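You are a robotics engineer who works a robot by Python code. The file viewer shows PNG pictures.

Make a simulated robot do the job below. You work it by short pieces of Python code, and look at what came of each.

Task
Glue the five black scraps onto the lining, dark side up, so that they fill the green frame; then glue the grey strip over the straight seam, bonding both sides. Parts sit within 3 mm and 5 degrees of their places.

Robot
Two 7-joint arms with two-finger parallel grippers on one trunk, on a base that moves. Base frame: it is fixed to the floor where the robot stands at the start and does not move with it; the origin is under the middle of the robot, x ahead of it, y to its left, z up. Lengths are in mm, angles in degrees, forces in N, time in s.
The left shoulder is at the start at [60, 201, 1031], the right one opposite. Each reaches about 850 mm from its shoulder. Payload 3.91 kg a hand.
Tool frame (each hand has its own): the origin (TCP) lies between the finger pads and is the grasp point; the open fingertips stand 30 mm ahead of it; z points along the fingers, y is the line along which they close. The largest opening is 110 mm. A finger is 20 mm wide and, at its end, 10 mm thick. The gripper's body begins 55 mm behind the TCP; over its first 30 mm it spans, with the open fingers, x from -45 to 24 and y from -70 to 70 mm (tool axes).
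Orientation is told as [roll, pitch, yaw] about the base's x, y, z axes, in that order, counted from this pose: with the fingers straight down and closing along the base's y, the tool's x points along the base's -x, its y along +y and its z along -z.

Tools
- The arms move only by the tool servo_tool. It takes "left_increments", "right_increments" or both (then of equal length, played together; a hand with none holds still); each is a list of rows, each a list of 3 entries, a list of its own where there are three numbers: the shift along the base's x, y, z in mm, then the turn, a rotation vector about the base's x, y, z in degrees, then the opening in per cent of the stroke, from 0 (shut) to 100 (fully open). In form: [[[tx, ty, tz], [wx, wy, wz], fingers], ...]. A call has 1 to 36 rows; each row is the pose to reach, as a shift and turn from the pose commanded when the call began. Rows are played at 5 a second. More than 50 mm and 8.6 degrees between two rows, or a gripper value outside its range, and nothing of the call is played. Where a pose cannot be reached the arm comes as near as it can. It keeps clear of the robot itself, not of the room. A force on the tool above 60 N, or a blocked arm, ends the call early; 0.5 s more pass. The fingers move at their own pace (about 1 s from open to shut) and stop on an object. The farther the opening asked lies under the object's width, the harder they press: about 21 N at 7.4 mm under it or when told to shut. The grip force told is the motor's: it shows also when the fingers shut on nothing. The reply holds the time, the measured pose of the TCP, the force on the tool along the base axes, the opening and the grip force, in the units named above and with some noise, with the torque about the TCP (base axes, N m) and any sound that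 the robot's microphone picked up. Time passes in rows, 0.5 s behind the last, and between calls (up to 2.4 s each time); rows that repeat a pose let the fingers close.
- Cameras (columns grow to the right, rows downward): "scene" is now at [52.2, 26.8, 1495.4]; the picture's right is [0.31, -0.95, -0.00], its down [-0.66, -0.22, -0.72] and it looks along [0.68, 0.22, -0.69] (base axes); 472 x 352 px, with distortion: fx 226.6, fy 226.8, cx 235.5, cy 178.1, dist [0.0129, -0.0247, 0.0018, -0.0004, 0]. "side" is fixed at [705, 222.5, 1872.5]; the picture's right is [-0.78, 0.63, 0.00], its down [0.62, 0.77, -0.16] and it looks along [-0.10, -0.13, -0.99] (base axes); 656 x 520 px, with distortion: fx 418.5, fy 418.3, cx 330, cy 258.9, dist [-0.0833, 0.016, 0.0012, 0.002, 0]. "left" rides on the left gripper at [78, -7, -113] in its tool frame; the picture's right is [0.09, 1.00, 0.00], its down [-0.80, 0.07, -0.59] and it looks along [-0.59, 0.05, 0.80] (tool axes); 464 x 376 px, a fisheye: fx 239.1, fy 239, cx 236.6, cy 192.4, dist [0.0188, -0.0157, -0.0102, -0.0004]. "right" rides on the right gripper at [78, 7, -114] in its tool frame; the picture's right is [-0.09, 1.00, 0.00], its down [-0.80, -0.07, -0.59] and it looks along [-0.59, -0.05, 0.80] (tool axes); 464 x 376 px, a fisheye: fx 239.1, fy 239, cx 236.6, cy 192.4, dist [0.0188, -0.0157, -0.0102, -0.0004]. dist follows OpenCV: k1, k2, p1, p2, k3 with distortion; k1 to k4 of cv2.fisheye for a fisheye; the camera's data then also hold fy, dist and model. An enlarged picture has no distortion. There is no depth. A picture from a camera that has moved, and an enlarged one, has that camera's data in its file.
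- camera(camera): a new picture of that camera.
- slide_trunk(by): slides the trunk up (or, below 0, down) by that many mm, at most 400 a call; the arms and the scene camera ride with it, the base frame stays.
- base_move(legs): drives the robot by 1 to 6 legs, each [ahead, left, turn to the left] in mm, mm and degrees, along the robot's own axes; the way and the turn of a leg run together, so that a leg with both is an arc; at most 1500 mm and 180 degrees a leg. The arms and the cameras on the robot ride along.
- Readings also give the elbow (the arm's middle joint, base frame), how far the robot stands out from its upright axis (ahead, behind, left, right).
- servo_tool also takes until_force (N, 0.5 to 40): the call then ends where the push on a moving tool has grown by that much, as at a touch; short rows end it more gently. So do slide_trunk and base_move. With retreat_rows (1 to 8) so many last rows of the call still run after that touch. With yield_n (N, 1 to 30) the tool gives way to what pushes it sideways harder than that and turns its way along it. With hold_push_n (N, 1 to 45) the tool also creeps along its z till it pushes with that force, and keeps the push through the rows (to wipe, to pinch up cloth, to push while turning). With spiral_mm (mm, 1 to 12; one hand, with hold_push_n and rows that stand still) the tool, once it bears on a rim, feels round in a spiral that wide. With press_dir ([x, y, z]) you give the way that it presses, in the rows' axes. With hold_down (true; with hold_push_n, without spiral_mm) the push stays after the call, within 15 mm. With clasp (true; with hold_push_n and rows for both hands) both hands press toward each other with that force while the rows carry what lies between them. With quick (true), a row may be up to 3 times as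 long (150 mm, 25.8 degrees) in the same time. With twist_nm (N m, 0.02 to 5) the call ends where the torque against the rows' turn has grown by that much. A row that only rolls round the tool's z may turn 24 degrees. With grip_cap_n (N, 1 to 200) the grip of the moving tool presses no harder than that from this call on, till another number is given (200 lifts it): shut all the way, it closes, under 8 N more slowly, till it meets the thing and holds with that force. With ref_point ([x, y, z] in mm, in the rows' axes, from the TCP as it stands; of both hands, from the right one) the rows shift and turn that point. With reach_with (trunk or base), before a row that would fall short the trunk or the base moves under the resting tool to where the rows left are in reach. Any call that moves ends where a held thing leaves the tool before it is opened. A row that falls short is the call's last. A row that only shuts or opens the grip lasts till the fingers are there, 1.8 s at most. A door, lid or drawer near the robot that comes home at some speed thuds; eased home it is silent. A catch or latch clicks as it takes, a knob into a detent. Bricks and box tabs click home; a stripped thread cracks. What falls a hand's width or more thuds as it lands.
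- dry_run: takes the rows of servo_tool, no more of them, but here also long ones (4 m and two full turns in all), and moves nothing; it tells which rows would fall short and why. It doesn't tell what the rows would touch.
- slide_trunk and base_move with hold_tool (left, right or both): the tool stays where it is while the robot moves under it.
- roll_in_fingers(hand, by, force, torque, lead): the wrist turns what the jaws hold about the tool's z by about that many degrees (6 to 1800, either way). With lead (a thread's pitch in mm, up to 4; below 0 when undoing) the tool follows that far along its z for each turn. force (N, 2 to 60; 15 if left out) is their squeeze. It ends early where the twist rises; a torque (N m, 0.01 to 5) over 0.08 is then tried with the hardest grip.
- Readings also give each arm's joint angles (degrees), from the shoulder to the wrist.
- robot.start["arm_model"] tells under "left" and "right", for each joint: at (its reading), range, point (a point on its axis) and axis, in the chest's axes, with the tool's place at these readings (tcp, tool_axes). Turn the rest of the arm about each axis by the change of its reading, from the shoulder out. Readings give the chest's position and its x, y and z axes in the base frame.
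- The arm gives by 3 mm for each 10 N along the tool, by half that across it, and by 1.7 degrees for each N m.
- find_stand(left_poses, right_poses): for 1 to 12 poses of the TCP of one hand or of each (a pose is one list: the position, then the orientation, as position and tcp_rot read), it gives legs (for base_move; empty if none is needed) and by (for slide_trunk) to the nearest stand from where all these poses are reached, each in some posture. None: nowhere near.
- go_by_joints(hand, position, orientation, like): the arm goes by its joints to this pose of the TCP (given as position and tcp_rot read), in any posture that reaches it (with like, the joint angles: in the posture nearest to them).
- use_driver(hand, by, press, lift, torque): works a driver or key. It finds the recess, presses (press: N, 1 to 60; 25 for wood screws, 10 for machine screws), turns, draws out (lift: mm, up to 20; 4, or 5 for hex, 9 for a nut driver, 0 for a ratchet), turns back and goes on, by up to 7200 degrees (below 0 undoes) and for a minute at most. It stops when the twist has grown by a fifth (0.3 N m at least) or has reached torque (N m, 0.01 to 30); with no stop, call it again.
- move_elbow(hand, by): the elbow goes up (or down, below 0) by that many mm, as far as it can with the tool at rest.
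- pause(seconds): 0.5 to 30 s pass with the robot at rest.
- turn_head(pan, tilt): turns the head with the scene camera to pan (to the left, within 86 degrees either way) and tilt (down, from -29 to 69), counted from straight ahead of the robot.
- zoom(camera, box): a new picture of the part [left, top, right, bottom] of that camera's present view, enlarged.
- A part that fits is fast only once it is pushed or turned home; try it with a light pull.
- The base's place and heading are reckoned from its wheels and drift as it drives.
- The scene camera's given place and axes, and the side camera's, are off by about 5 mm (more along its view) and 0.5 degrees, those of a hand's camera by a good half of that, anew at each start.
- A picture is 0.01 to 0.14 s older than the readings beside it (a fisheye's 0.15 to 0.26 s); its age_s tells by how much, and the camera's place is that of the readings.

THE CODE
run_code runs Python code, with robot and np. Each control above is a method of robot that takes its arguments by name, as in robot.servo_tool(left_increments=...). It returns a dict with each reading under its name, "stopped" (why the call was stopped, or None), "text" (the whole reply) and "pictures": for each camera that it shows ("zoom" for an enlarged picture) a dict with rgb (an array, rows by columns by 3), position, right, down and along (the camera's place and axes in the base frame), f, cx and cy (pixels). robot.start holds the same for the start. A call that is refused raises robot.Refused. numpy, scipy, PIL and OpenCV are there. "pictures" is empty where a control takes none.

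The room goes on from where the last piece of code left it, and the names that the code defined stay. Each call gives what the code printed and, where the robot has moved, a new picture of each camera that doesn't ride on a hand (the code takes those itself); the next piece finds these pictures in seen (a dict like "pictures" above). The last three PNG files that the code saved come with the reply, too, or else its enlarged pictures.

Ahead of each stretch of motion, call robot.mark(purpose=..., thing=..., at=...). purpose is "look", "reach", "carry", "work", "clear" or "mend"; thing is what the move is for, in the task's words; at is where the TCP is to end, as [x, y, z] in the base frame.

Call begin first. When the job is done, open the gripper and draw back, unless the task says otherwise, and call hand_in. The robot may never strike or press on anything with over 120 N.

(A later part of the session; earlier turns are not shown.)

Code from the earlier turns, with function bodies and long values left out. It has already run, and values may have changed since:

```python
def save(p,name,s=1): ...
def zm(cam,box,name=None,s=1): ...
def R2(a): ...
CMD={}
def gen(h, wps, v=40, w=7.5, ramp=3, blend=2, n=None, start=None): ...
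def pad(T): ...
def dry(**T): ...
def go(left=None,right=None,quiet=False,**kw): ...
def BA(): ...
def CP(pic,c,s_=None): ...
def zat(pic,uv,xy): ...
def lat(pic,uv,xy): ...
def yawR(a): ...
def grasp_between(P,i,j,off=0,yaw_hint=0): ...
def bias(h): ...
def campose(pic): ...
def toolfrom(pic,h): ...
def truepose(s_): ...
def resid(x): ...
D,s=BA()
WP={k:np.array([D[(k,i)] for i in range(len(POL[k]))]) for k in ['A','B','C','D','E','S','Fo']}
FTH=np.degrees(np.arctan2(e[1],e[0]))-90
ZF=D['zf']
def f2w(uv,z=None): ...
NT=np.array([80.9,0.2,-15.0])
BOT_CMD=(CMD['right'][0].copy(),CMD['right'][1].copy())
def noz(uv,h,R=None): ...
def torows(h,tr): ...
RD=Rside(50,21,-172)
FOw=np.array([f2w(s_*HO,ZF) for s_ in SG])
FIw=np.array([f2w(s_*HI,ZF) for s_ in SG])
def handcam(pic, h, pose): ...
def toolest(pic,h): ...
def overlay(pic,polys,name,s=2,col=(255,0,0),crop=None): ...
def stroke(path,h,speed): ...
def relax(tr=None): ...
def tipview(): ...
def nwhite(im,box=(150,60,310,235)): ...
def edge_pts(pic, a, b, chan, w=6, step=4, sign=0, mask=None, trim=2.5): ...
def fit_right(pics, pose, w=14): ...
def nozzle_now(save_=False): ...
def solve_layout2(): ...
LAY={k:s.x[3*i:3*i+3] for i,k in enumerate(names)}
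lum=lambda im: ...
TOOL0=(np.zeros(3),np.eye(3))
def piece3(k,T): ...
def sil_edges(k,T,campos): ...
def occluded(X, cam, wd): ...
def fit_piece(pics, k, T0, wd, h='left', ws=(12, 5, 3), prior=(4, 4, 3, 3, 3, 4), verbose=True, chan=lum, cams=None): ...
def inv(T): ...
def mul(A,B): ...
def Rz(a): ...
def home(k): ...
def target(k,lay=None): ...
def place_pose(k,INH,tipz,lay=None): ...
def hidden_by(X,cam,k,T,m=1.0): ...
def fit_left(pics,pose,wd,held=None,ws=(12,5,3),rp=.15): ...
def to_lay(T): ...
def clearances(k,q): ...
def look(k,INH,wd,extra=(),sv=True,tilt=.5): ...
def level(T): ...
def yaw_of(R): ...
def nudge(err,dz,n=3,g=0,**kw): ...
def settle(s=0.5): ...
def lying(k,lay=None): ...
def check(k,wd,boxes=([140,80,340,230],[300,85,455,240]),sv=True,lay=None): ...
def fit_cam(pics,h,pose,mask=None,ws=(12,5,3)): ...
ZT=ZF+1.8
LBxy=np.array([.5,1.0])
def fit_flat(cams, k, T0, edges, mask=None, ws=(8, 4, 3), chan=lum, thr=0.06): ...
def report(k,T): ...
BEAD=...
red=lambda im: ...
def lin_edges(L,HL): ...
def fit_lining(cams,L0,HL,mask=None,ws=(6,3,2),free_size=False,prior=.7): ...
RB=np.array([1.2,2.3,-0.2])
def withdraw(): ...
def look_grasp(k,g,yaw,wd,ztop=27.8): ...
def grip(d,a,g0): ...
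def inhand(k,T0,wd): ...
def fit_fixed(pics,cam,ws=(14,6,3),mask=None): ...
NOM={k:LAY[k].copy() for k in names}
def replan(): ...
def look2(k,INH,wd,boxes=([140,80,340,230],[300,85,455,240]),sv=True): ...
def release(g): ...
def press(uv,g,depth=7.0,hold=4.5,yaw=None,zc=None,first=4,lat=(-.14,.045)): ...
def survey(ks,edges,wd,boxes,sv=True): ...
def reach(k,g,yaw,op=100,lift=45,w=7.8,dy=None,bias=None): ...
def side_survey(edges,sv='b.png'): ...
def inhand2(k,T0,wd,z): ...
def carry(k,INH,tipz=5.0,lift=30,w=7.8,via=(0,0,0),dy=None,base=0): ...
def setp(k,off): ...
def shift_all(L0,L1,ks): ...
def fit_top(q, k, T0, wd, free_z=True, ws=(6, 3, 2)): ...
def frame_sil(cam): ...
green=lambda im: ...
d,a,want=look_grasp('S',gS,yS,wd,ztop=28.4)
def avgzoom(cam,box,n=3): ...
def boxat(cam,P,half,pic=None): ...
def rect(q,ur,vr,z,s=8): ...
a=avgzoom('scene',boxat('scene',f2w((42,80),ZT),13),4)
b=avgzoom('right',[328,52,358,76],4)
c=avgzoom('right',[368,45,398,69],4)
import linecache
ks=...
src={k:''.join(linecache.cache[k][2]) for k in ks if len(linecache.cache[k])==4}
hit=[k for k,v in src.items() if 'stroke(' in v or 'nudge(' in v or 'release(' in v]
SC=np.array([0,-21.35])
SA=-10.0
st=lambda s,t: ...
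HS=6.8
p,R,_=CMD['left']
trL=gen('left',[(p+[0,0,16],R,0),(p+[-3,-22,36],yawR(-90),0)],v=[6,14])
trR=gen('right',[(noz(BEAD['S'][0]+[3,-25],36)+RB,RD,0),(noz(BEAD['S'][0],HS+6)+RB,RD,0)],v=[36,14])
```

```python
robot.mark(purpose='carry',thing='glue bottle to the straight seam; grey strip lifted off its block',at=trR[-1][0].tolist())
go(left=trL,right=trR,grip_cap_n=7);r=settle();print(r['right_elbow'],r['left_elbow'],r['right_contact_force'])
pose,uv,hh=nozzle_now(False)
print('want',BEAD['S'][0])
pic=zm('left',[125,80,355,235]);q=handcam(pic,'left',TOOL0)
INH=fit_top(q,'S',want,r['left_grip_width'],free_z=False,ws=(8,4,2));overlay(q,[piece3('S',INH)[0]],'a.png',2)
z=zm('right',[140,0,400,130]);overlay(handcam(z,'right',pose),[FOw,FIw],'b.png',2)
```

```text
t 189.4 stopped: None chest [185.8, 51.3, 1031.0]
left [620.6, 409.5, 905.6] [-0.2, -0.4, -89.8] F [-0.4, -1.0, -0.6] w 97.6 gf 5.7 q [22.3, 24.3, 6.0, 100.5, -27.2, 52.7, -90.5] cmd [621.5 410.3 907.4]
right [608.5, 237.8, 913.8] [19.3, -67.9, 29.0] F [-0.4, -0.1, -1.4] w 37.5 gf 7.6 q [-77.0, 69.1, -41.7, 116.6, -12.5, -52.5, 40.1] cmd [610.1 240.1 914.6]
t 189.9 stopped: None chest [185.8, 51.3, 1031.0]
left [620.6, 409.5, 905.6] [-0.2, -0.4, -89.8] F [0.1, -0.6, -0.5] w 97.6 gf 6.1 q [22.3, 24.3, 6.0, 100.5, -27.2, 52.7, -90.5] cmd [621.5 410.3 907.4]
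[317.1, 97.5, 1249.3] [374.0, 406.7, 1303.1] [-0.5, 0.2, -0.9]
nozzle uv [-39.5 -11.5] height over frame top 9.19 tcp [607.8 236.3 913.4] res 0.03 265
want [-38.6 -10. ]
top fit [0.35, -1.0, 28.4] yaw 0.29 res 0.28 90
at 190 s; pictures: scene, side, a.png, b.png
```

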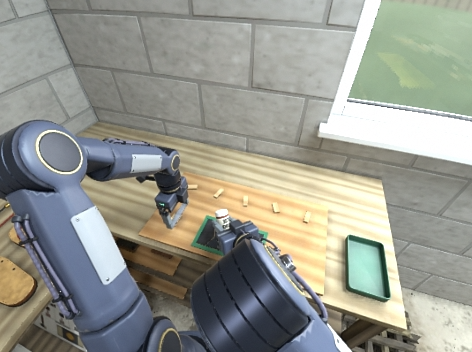

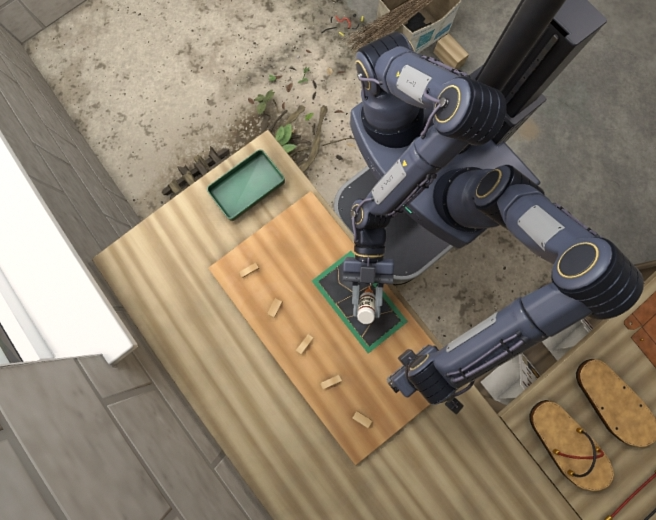

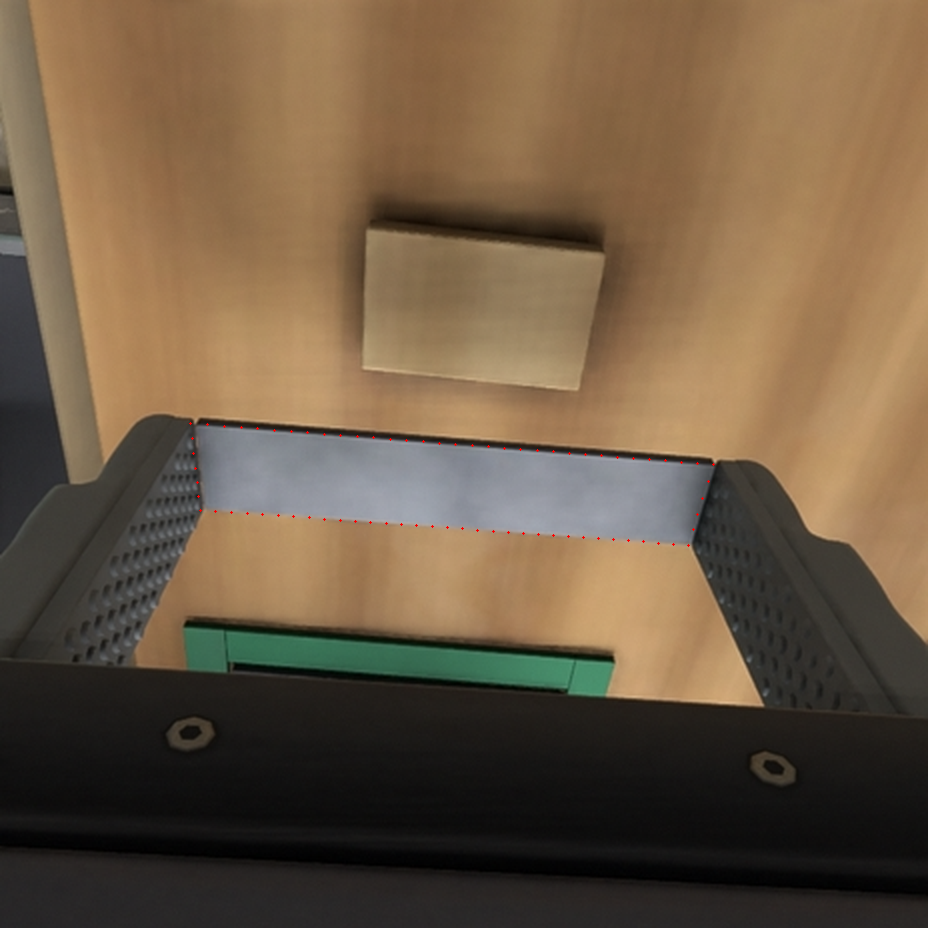

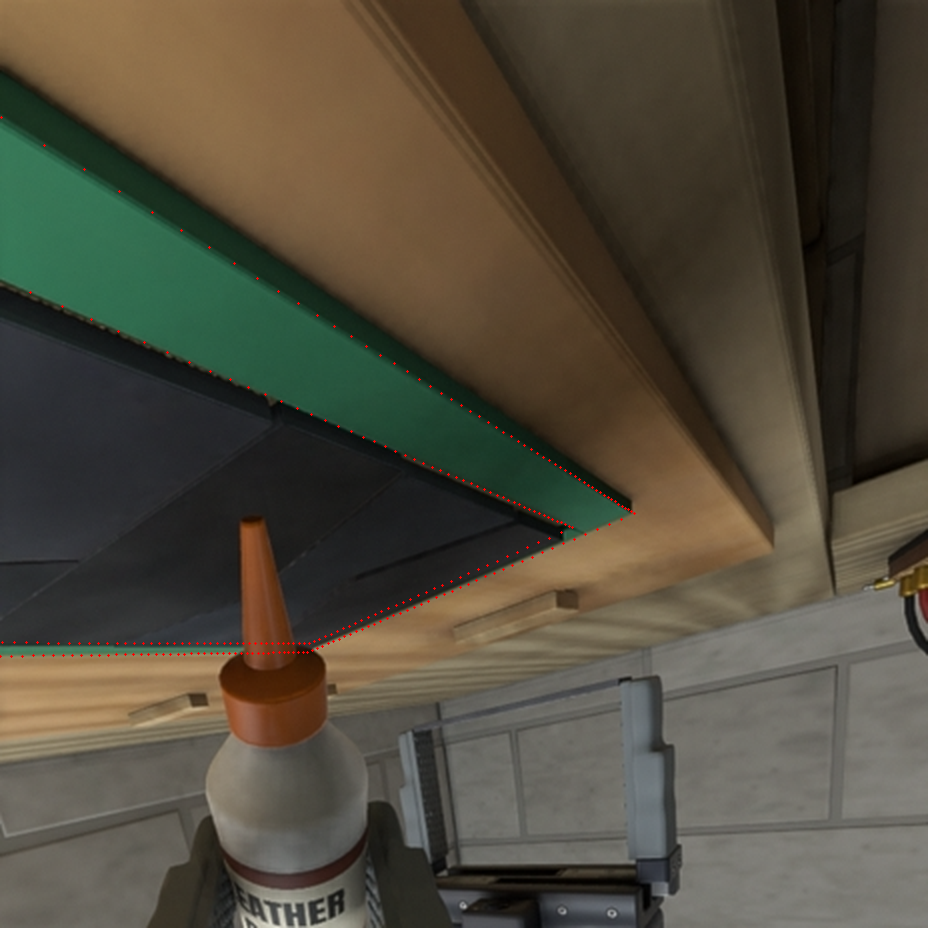

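```python
HS=7.2
B2=[BEAD['S'][0]+[.7,1.2],BEAD['S'][1]+[.9,1.0],BEAD['S'][2]+[.7,.1],BEAD['S'][3]+[0,.3]]
trR=gen('right',[(noz(B2[0],HS)+RB,RD,0)],n=2)+stroke(B2[:2],HS,6.2)+stroke(B2[1:3],HS,5)+stroke(B2[2:],HS,6.2)
print(len(trR))
robot.mark(purpose='work',thing='glue on the scraps along both sides of the straight seam',at=trR[-1][0].tolist())
go(right=trR,grip_cap_n=200)
pose,uv,hh=nozzle_now();print('want',BEAD['S'][3])
save(zm('right',[60,0,330,130]),'a.png',2)
```

```text
31
t 196.5 stopped: None chest [185.7, 51.3, 1030.6]
right [605.5, 228.6, 908.3] [19.2, -67.8, 29.1] F [0.0, -0.1, -1.4] w 37.2 gf 20.7 q [-76.3, 69.2, -41.6, 118.0, -12.5, -54.3, 39.5] cmd [608.4 231.5 909. ]
nozzle uv [-37.5 -19.2] height over frame top 3.99 tcp [609.8 228.7 908.2] res 0.01 277
want [-40.2 -18.8]
at 196 s; pictures: scene, side, a.png
```

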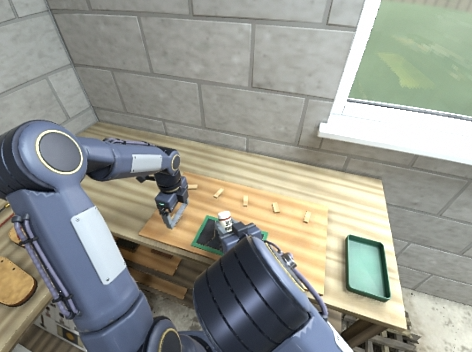

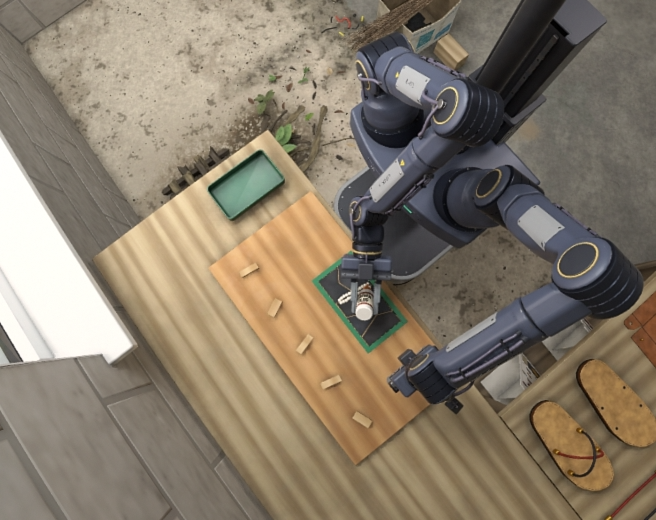

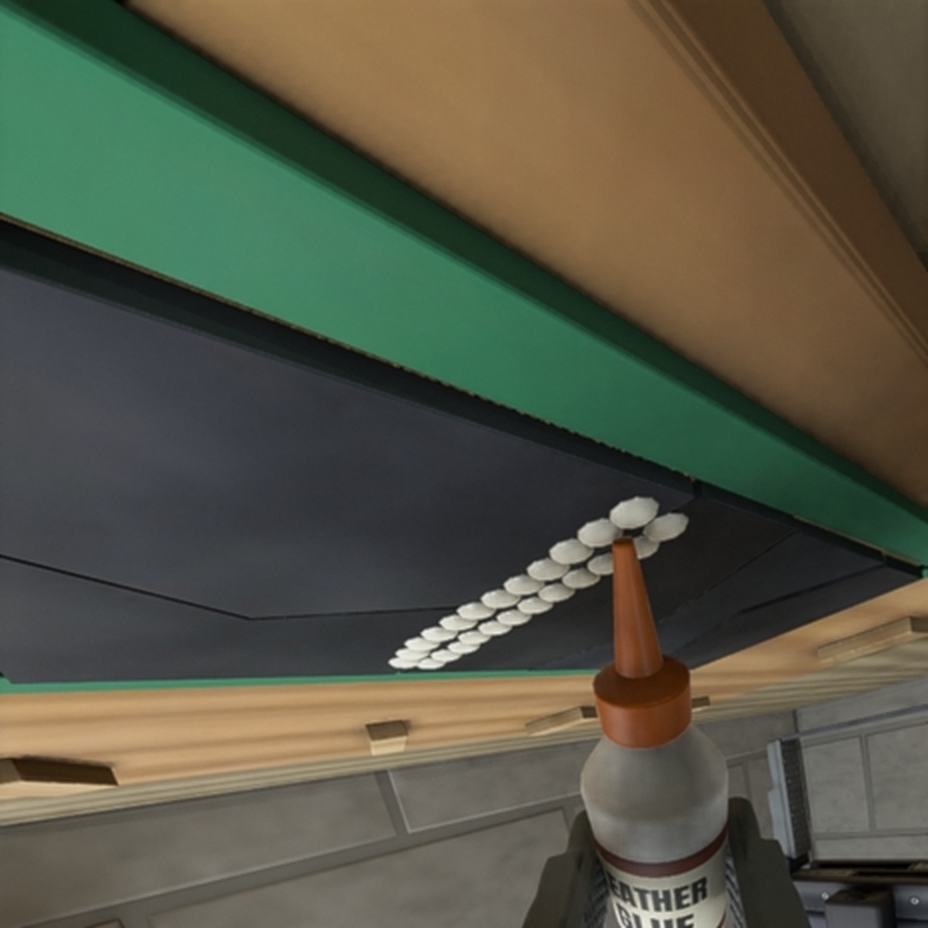

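```python
NOM['S']=np.array([SC[0],SC[1],SA-3.21]);LAY['S']=NOM['S'].copy()
INH=(np.array([INH[0][0],-.4,28.4]),INH[1])
trR=withdraw()
P,yw=place_pose('S',INH,ZF+8.0);P=P+np.array([0,0.6,0]);print(P,yw)
trL=[tuple(CMD['left'])]*4+gen('left',[(P+[2,30,30],yawR(yw+2),0),(P+[0,0,14],yawR(yw),0),(P,yawR(yw),0)],v=[32,20,7])
r=dry(left=trL,right=trR)
assert 'every row' in r['text']
T_=pad({'left':trL,'right':trR});print([round(a[0][1]-b[0][1]) for a,b in zip(T_['left'],T_['right'])])
```

```text
[611.4 200.7 872.8] -100.89431296789115
17 rows: every row is in reach
[179, 181, 194, 220, 249, 274, 289, 300, 311, 311, 293, 270, 254, 247, 246, 246, 246]
at 196 s; pictures: scene, side
```

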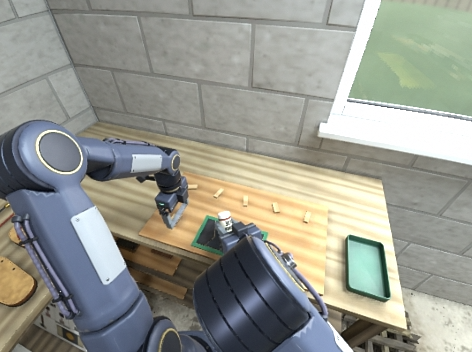

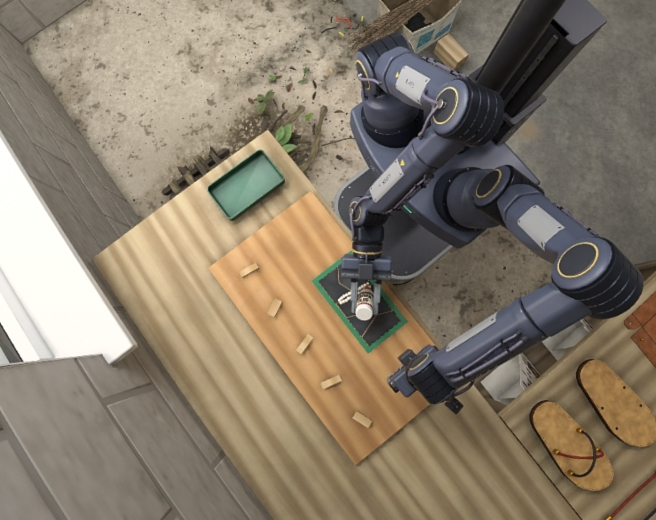

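```python
robot.mark(purpose='carry',thing='grey strip over the straight seam; glue bottle out of the way',at=P.tolist())
go(left=trL,right=trR,grip_cap_n=7);r=settle()
BXS=([125,80,355,235],[110,0,370,120])
pose,err=look2('S',INH,97.6,BXS)
pic=zm('left',[125,80,355,235]);q=handcam(pic,'left',TOOL0)
T=fit_top(q,'S',INH,97.6,free_z=False,ws=(5,3,2))
save(zm('right',[285,25,390,85]),'b.png',2)
```

```text
t 200.5 stopped: None chest [185.2, 49.8, 1031.1]
left [610.6, 197.2, 871.8] [-0.1, -0.3, -101.1] F [-0.5, 0.0, 0.7] w 97.6 gf 6.2 q [-2.7, 34.4, 9.7, 110.2, -36.0, 45.9, -62.4] cmd [611.4 200.7 872.8]
right [610.3, -48.9, 948.0] [20.3, -67.7, 28.0] F [0.6, 0.2, -0.2] w 37.7 gf 7.0 q [-43.6, 49.0, -65.9, 135.8, -62.4, -83.4, 32.7] cmd [612. -45. 950.]
t 201.0 stopped: None chest [185.2, 49.8, 1031.1]
left [610.6, 197.2, 871.9] [-0.1, -0.3, -101.1] F [0.3, 0.5, -0.7] w 97.6 gf 6.2 q [-2.7, 34.3, 9.7, 110.2, -36.0, 45.9, -62.4] cmd [611.4 200.7 872.8]
frame fit dx [0.49, 0.95, 1.2, 0.07, -0.0, 0.08] res 0.01 224
tcp [611.51, 199.08, 873.35] rpy [-0.03, -0.19, -100.9] tips over frame 8.58 error [0.05, -1.09, -0.0] {'u-': 1.27, 'u+': 0.93}
top fit [0.39, -0.4, 28.4] yaw -0.02 res 0.01 67
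at 201 s; pictures: scene, side, a.png, b.png
```

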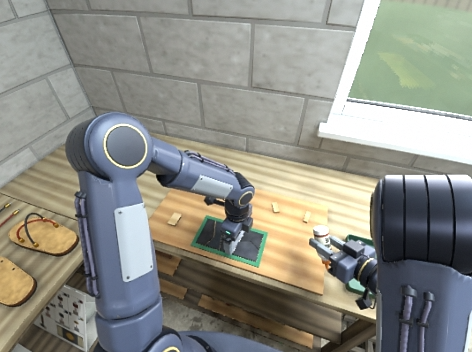

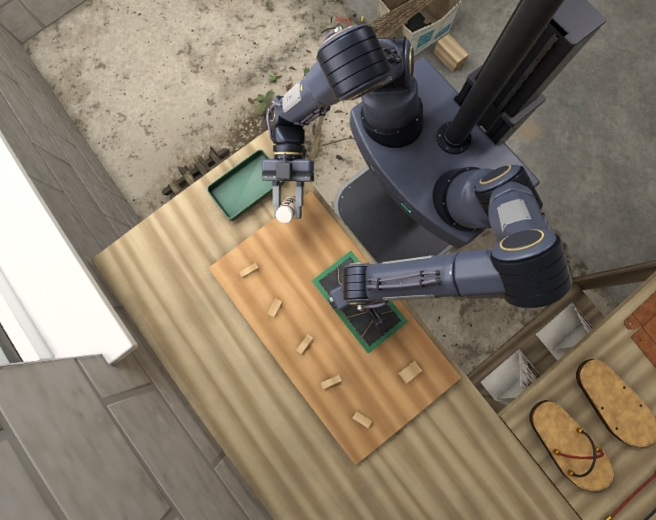

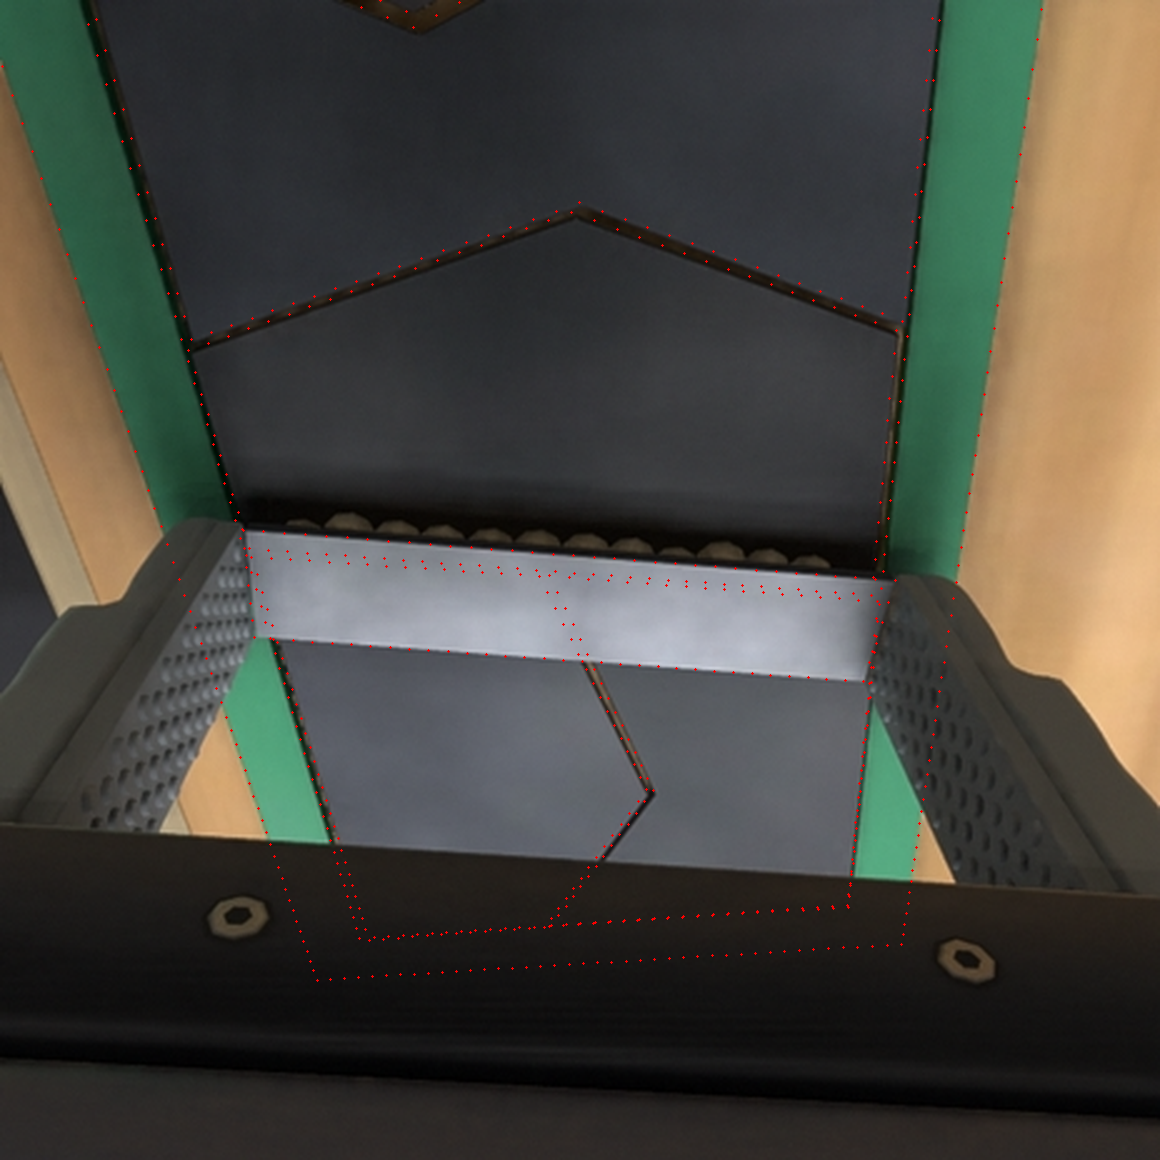

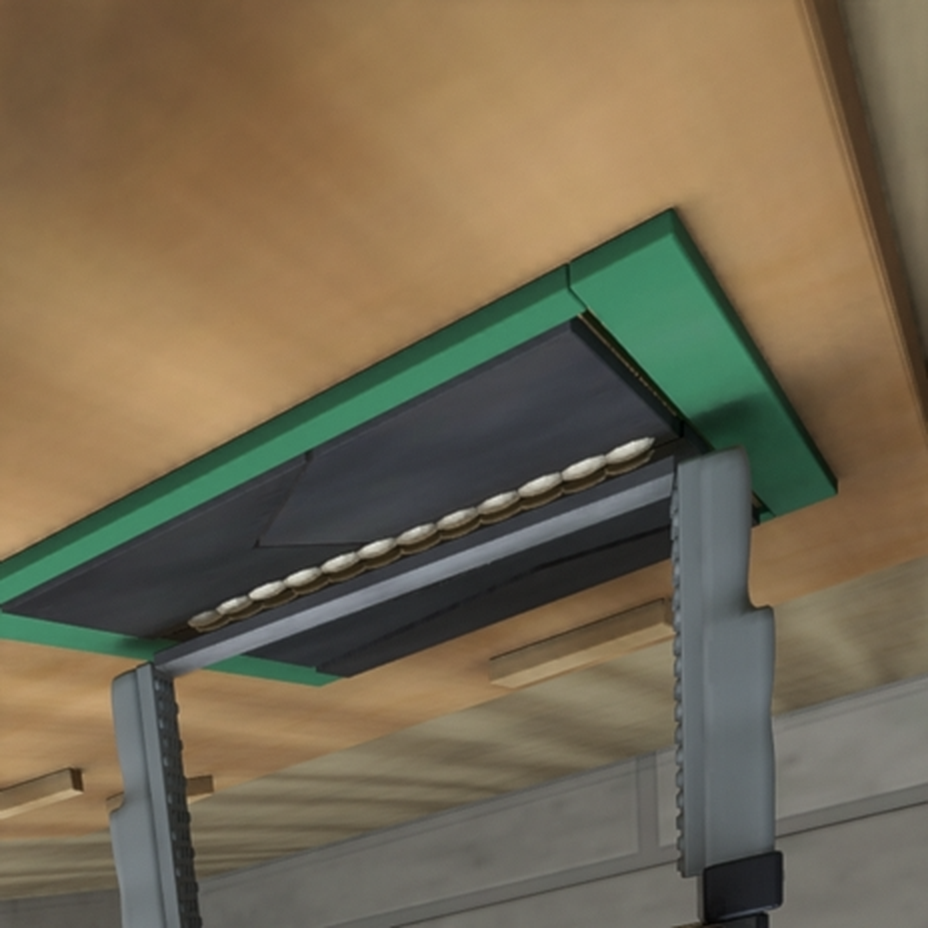

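```python
p,R,_=CMD['left'];d=np.r_[-((err[:2]+[.2,-.1])@R2(FTH).T),0]
trL=[(p+d+[0,0,z],R,0) for z in (-1.2,-3.0,-5.6,-6.7)]
robot.mark(purpose='carry',thing='grey strip down onto the glue over the seam',at=trL[-1][0].tolist())
go(left=trL);r=settle()
pose,err=look2('S',INH,97.6,BXS)
save(zm('right',[285,25,390,85]),'b.png',2)
```

```text
t 202.0 stopped: None chest [184.8, 49.8, 1031.2]
left [610.5, 199.3, 868.2] [0.0, -0.3, -101.0] F [-0.6, 0.7, 6.3] w 97.7 gf 6.5 q [-2.6, 34.8, 9.4, 110.4, -36.4, 45.1, -62.2] cmd [611.2 201.9 866.1]
t 202.5 stopped: None chest [184.8, 49.8, 1031.1]
left [610.6, 199.3, 868.2] [0.0, -0.3, -101.0] F [0.0, 1.1, 5.2] w 97.6 gf 6.0 q [-2.6, 34.8, 9.4, 110.3, -36.4, 45.2, -62.2] cmd [611.2 201.9 866.1]
frame fit dx [0.35, 0.21, 0.25, 0.06, -0.0, 0.08] res 0.01 211
tcp [611.14, 199.72, 869.05] rpy [0.06, -0.18, -100.87] tips over frame 4.28 error [-0.29, -0.45, 0.02] {'u-': 0.93, 'u+': 1.27}
at 202 s; pictures: scene, side, a.png, b.png
```

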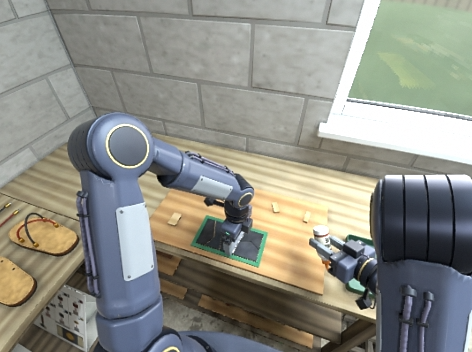

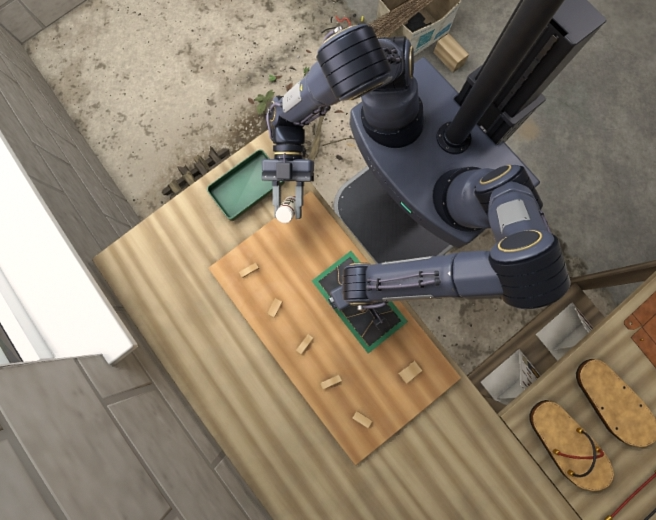

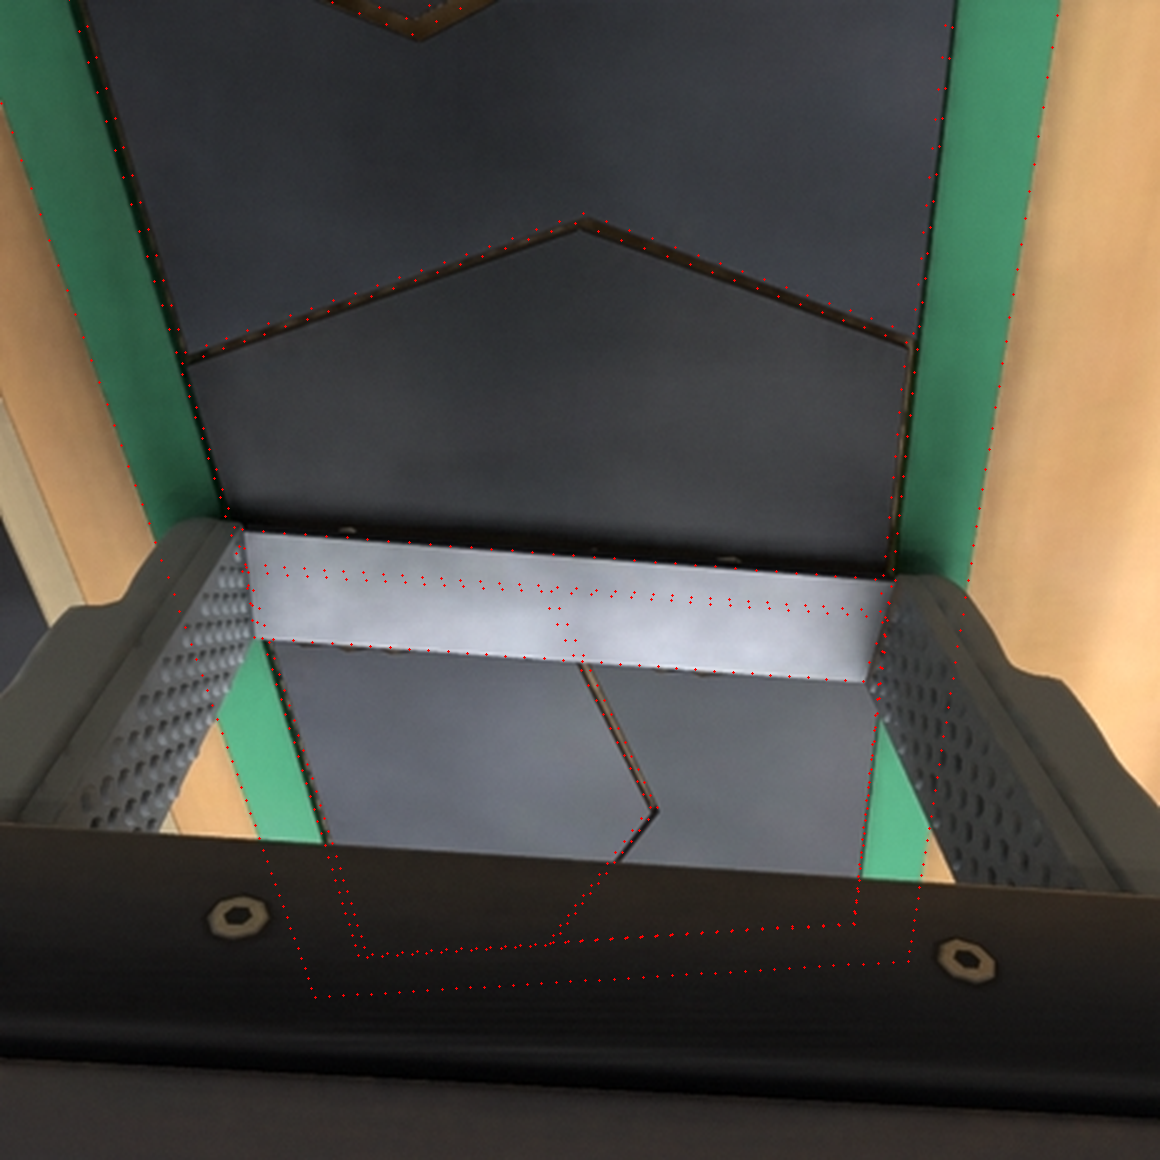

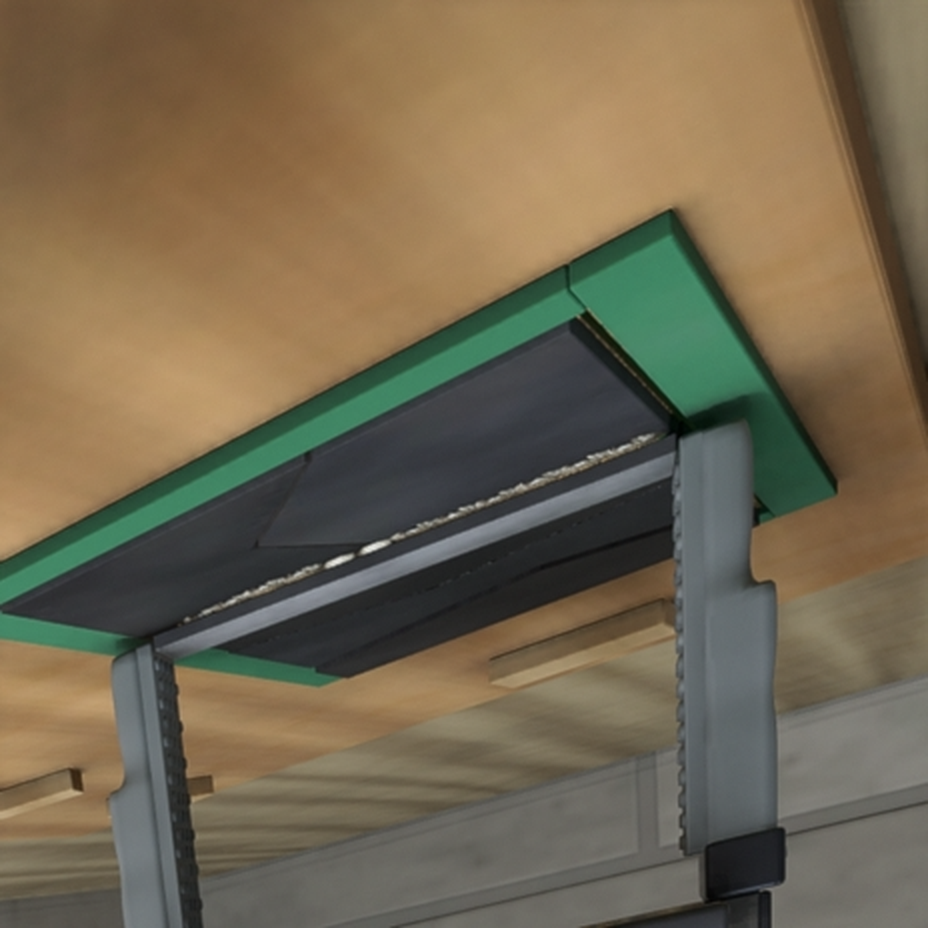

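```python
TS=mul(pose,INH);qS=to_lay(TS);print(qS)
p,R,_=CMD['left']
robot.mark(purpose='work',thing='grey strip: let go and press it onto the glue',at=np.r_[f2w(qS[:2]),869.5].tolist())
go(left=[(p+[0,0,1.6],R,96),(p+[0,0,2],R,96),(p+[0,0,6],R,96),(p+[0,0,11],R,96)],quiet=True)
print(LBxy)
r=press(qS[:2]+[0,.6],48,zc=870.0,depth=7.5,lat=(-.14,0))
save(zm('right',[285,25,390,85]),'b.png',2)
save(zm('left',[125,80,355,235]),'a.png',2)
```

```text
[ -0.3 -21.8 -13.2]
[0.5 1. ]
t 206.5 stopped: None chest [185.2, 50.1, 1031.5]
left [610.8, 200.1, 870.0] [0.1, -0.1, -100.9] F [-0.2, 0.0, 17.7] w 52.1 gf 0.0 q [-2.5, 34.8, 9.4, 110.2, -36.3, 45.2, -62.3] cmd [610.3 201.6 862.5]
t 211.0 stopped: None chest [185.2, 50.1, 1031.2]
left [610.9, 200.1, 869.9] [0.0, -0.1, -100.9] F [-0.2, 1.3, 17.0] w 52.1 gf 0.0 q [-2.5, 34.8, 9.5, 110.2, -36.3, 45.3, -62.3] cmd [610.3 201.6 862.5]
at 211 s; pictures: scene, side, b.png, a.png
```

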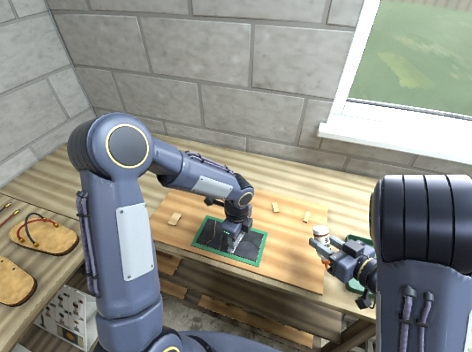

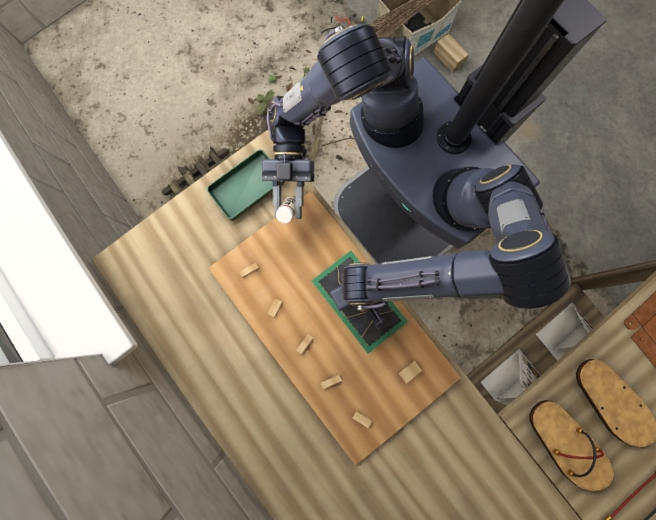

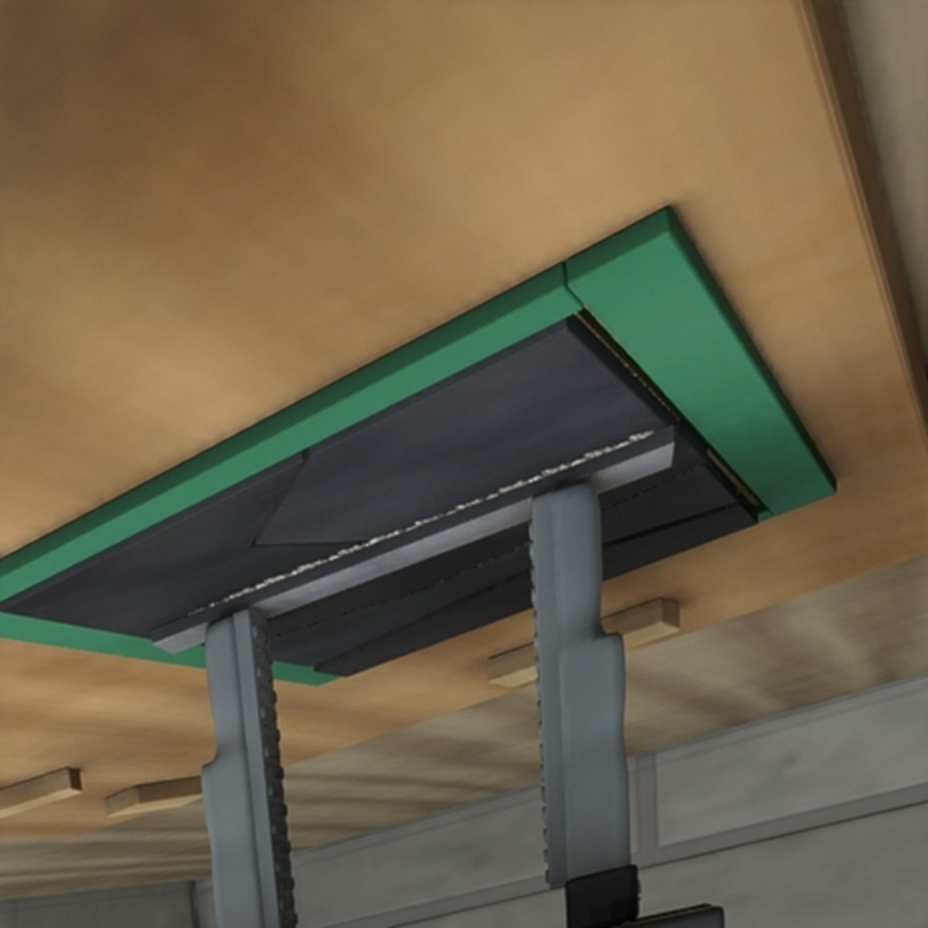

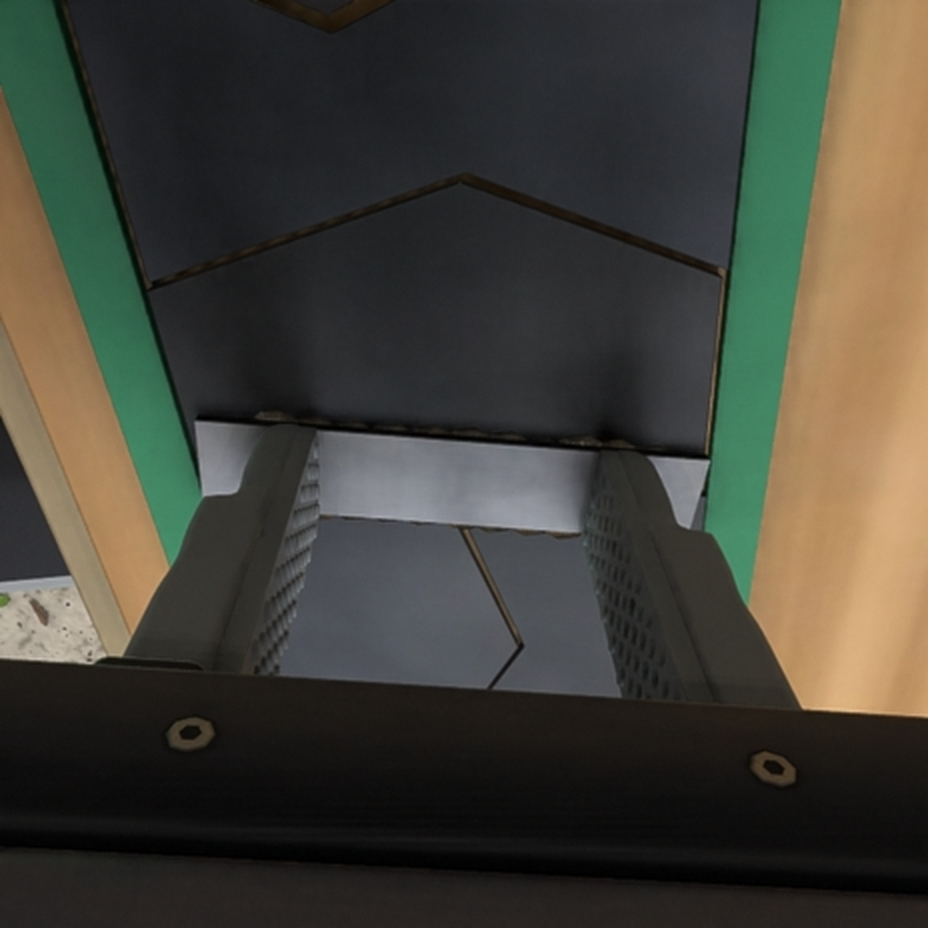

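```python
a=avgzoom('left',[165,140,250,205],2);a['rgb']=np.clip((a['rgb']/255.)**.6*255,0,255).astype(np.uint8);save(a,'a.png',2)
b=avgzoom('left',[230,145,315,210],2);b['rgb']=np.clip((b['rgb']/255.)**.6*255,0,255).astype(np.uint8);save(b,'b.png',2)
c=avgzoom('right',[330,35,380,75],2);c['rgb']=np.clip((c['rgb']/255.)**.7*255,0,255).astype(np.uint8);save(c,'c.png',2)
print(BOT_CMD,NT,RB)
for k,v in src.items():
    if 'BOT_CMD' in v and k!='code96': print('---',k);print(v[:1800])
```

```text
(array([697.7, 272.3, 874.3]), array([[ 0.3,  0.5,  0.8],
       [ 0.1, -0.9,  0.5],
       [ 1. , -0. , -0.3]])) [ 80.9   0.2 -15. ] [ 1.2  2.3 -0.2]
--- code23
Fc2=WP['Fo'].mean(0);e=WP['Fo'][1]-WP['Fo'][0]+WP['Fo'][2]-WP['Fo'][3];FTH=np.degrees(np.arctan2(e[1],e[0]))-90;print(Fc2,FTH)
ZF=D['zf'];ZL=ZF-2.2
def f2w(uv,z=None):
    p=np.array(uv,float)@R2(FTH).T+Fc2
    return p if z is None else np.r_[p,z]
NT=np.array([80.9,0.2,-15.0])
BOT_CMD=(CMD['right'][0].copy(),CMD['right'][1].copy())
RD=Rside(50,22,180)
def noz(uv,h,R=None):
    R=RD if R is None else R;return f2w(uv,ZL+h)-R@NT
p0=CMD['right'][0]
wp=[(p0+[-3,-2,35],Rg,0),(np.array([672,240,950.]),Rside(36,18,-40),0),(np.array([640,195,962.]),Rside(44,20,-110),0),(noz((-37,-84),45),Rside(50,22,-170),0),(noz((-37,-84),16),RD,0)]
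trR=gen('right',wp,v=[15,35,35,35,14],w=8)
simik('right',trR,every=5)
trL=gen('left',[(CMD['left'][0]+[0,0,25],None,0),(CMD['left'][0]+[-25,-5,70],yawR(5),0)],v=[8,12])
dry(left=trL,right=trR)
at 211 s; pictures: a.png, b.png, c.png
```

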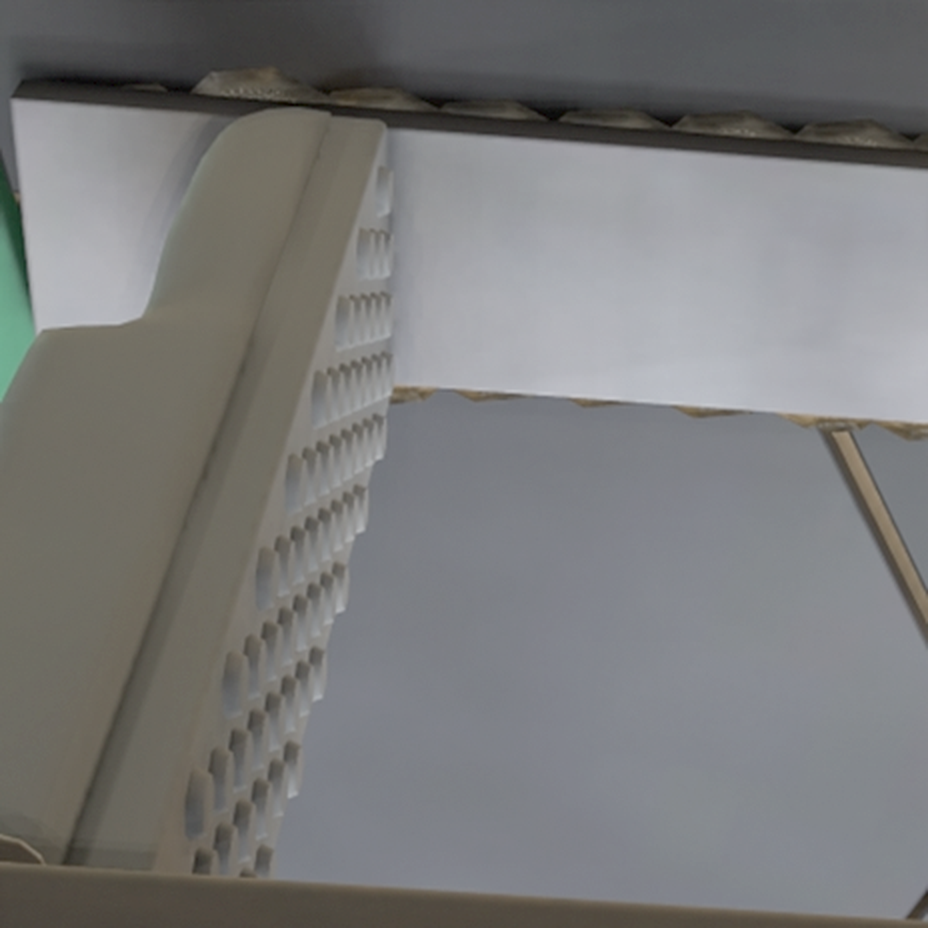

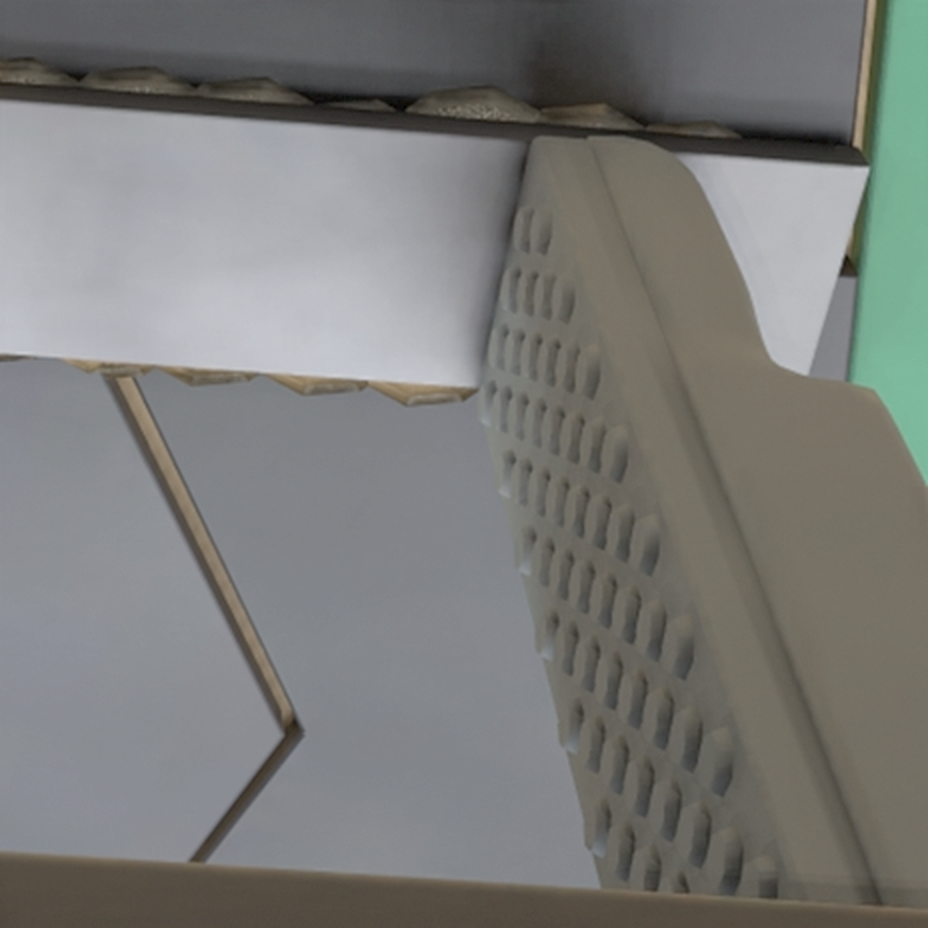

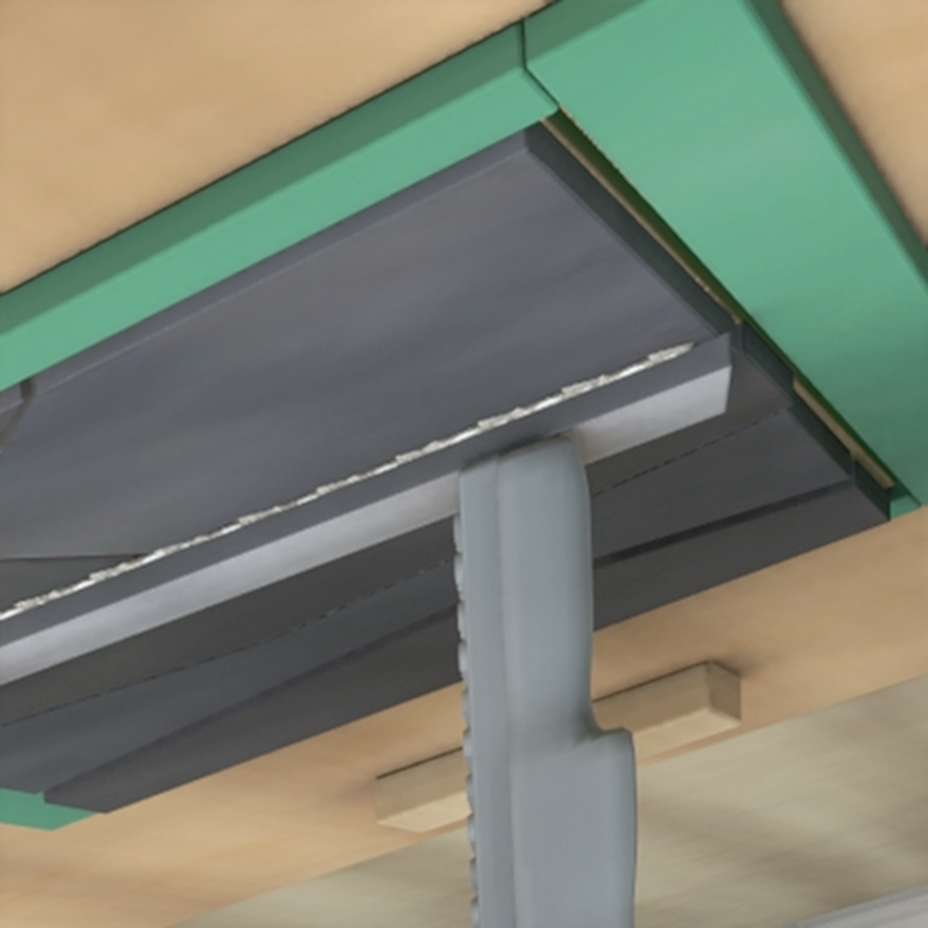

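```python
for i in range(18,23): print('-----',i);print(src.get('code%d'%i,'')[:1300])
print({k:v for k,v in D.items() if np.ndim(v)==0}); print([k for k in WP])
```

```text
----- 18
ZB=833.7
----- 19
shot('L3','left');shot('R3','right')
Z['l3']=zm('left',[140,90,340,230]);Z['r3']=zm('right',[95,70,205,135]);Z['r3b']=zm('right',[160,30,310,225])
Z['r3c']=zm('right',[315,110,464,250])
for c,ss in (('left',[('L1',V['left']),('L2',Z['l_E']),('L3',Z['l3'])]),('right',[('R1',V['right']),('R2',Z['r_E']),('R3',Z['r3'])])):
    for s_,pic in ss:
        h,p,R=SHOT[s_];Rc=np.array([pic['right'],pic['down'],pic['along']]).T
        print(s_,np.round(R.T@(pic['position']-p),2).tolist(),np.round(Rot.from_matrix(R.T@Rc).as_rotvec(degrees=True),2).tolist())
save(Z['r3'],'a.png',2);save(Z['r3b'],'b.png',2);save(Z['r3c'],'c.png',2)
----- 20
MOUNT={'left':(np.array([78,-7,-112.8]),Rot.from_rotvec([-29.32,-27.01,81.8],degrees=True).as_matrix()),'right':(np.array([78,6.8,-113.6]),Rot.from_rotvec([-27.6,-30.25,91.43],degrees=True).as_matrix())}
add('right','R3','r3b',[(('D',0,
----- 21
READ={'L1':[545.8,311.8,1171.0],'L2':[786.5,447.4,926.1],'L3':[788.2,441.9,870.8],'R1':[543.2,-63.5,1169.7],'R2':[610.3,218.3,912.7],'R3':[697.0,270.5,873.3]}
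----- 22
pL=CMD['left'][0]+[0,1.4,-1.7];RL=CMD['left'][1];pR,RR,_=CMD['right']
trL=[(pL,RL,90),(pL,RL,0),(pL,RL,0),(pL,RL,0)]
trR=[(pR,RR,0)]*4
r=go(left=trL,right=trR,grip_cap_n=7)
Z['l4']=zm('left',[140,90,340,230]);save(Z['l4'],'a.png',2)
Z['r4']=zm('right',[95,70,205,135]);save(Z['r4'],'b.png',2)
Z['r4b']=zm('right',[160,30,310,225]);save(Z['r4b'],'c.png',2)
{'zf': np.float64(834.7704288490606), 'zp': np.float64(842.4848879727115), 'zs': np.float64(842.6530614558), 'tp': np.float64(2.7665962517679183), 'ts': np.float64(2.8223868846007685), 'padx': np.float64(-0.3099670141325712), 'pady': np.float64(0.6954667051691019)}
['A', 'B', 'C', 'D', 'E', 'S', 'Fo']
at 211 s; pictures: none, as the robot has not moved
```

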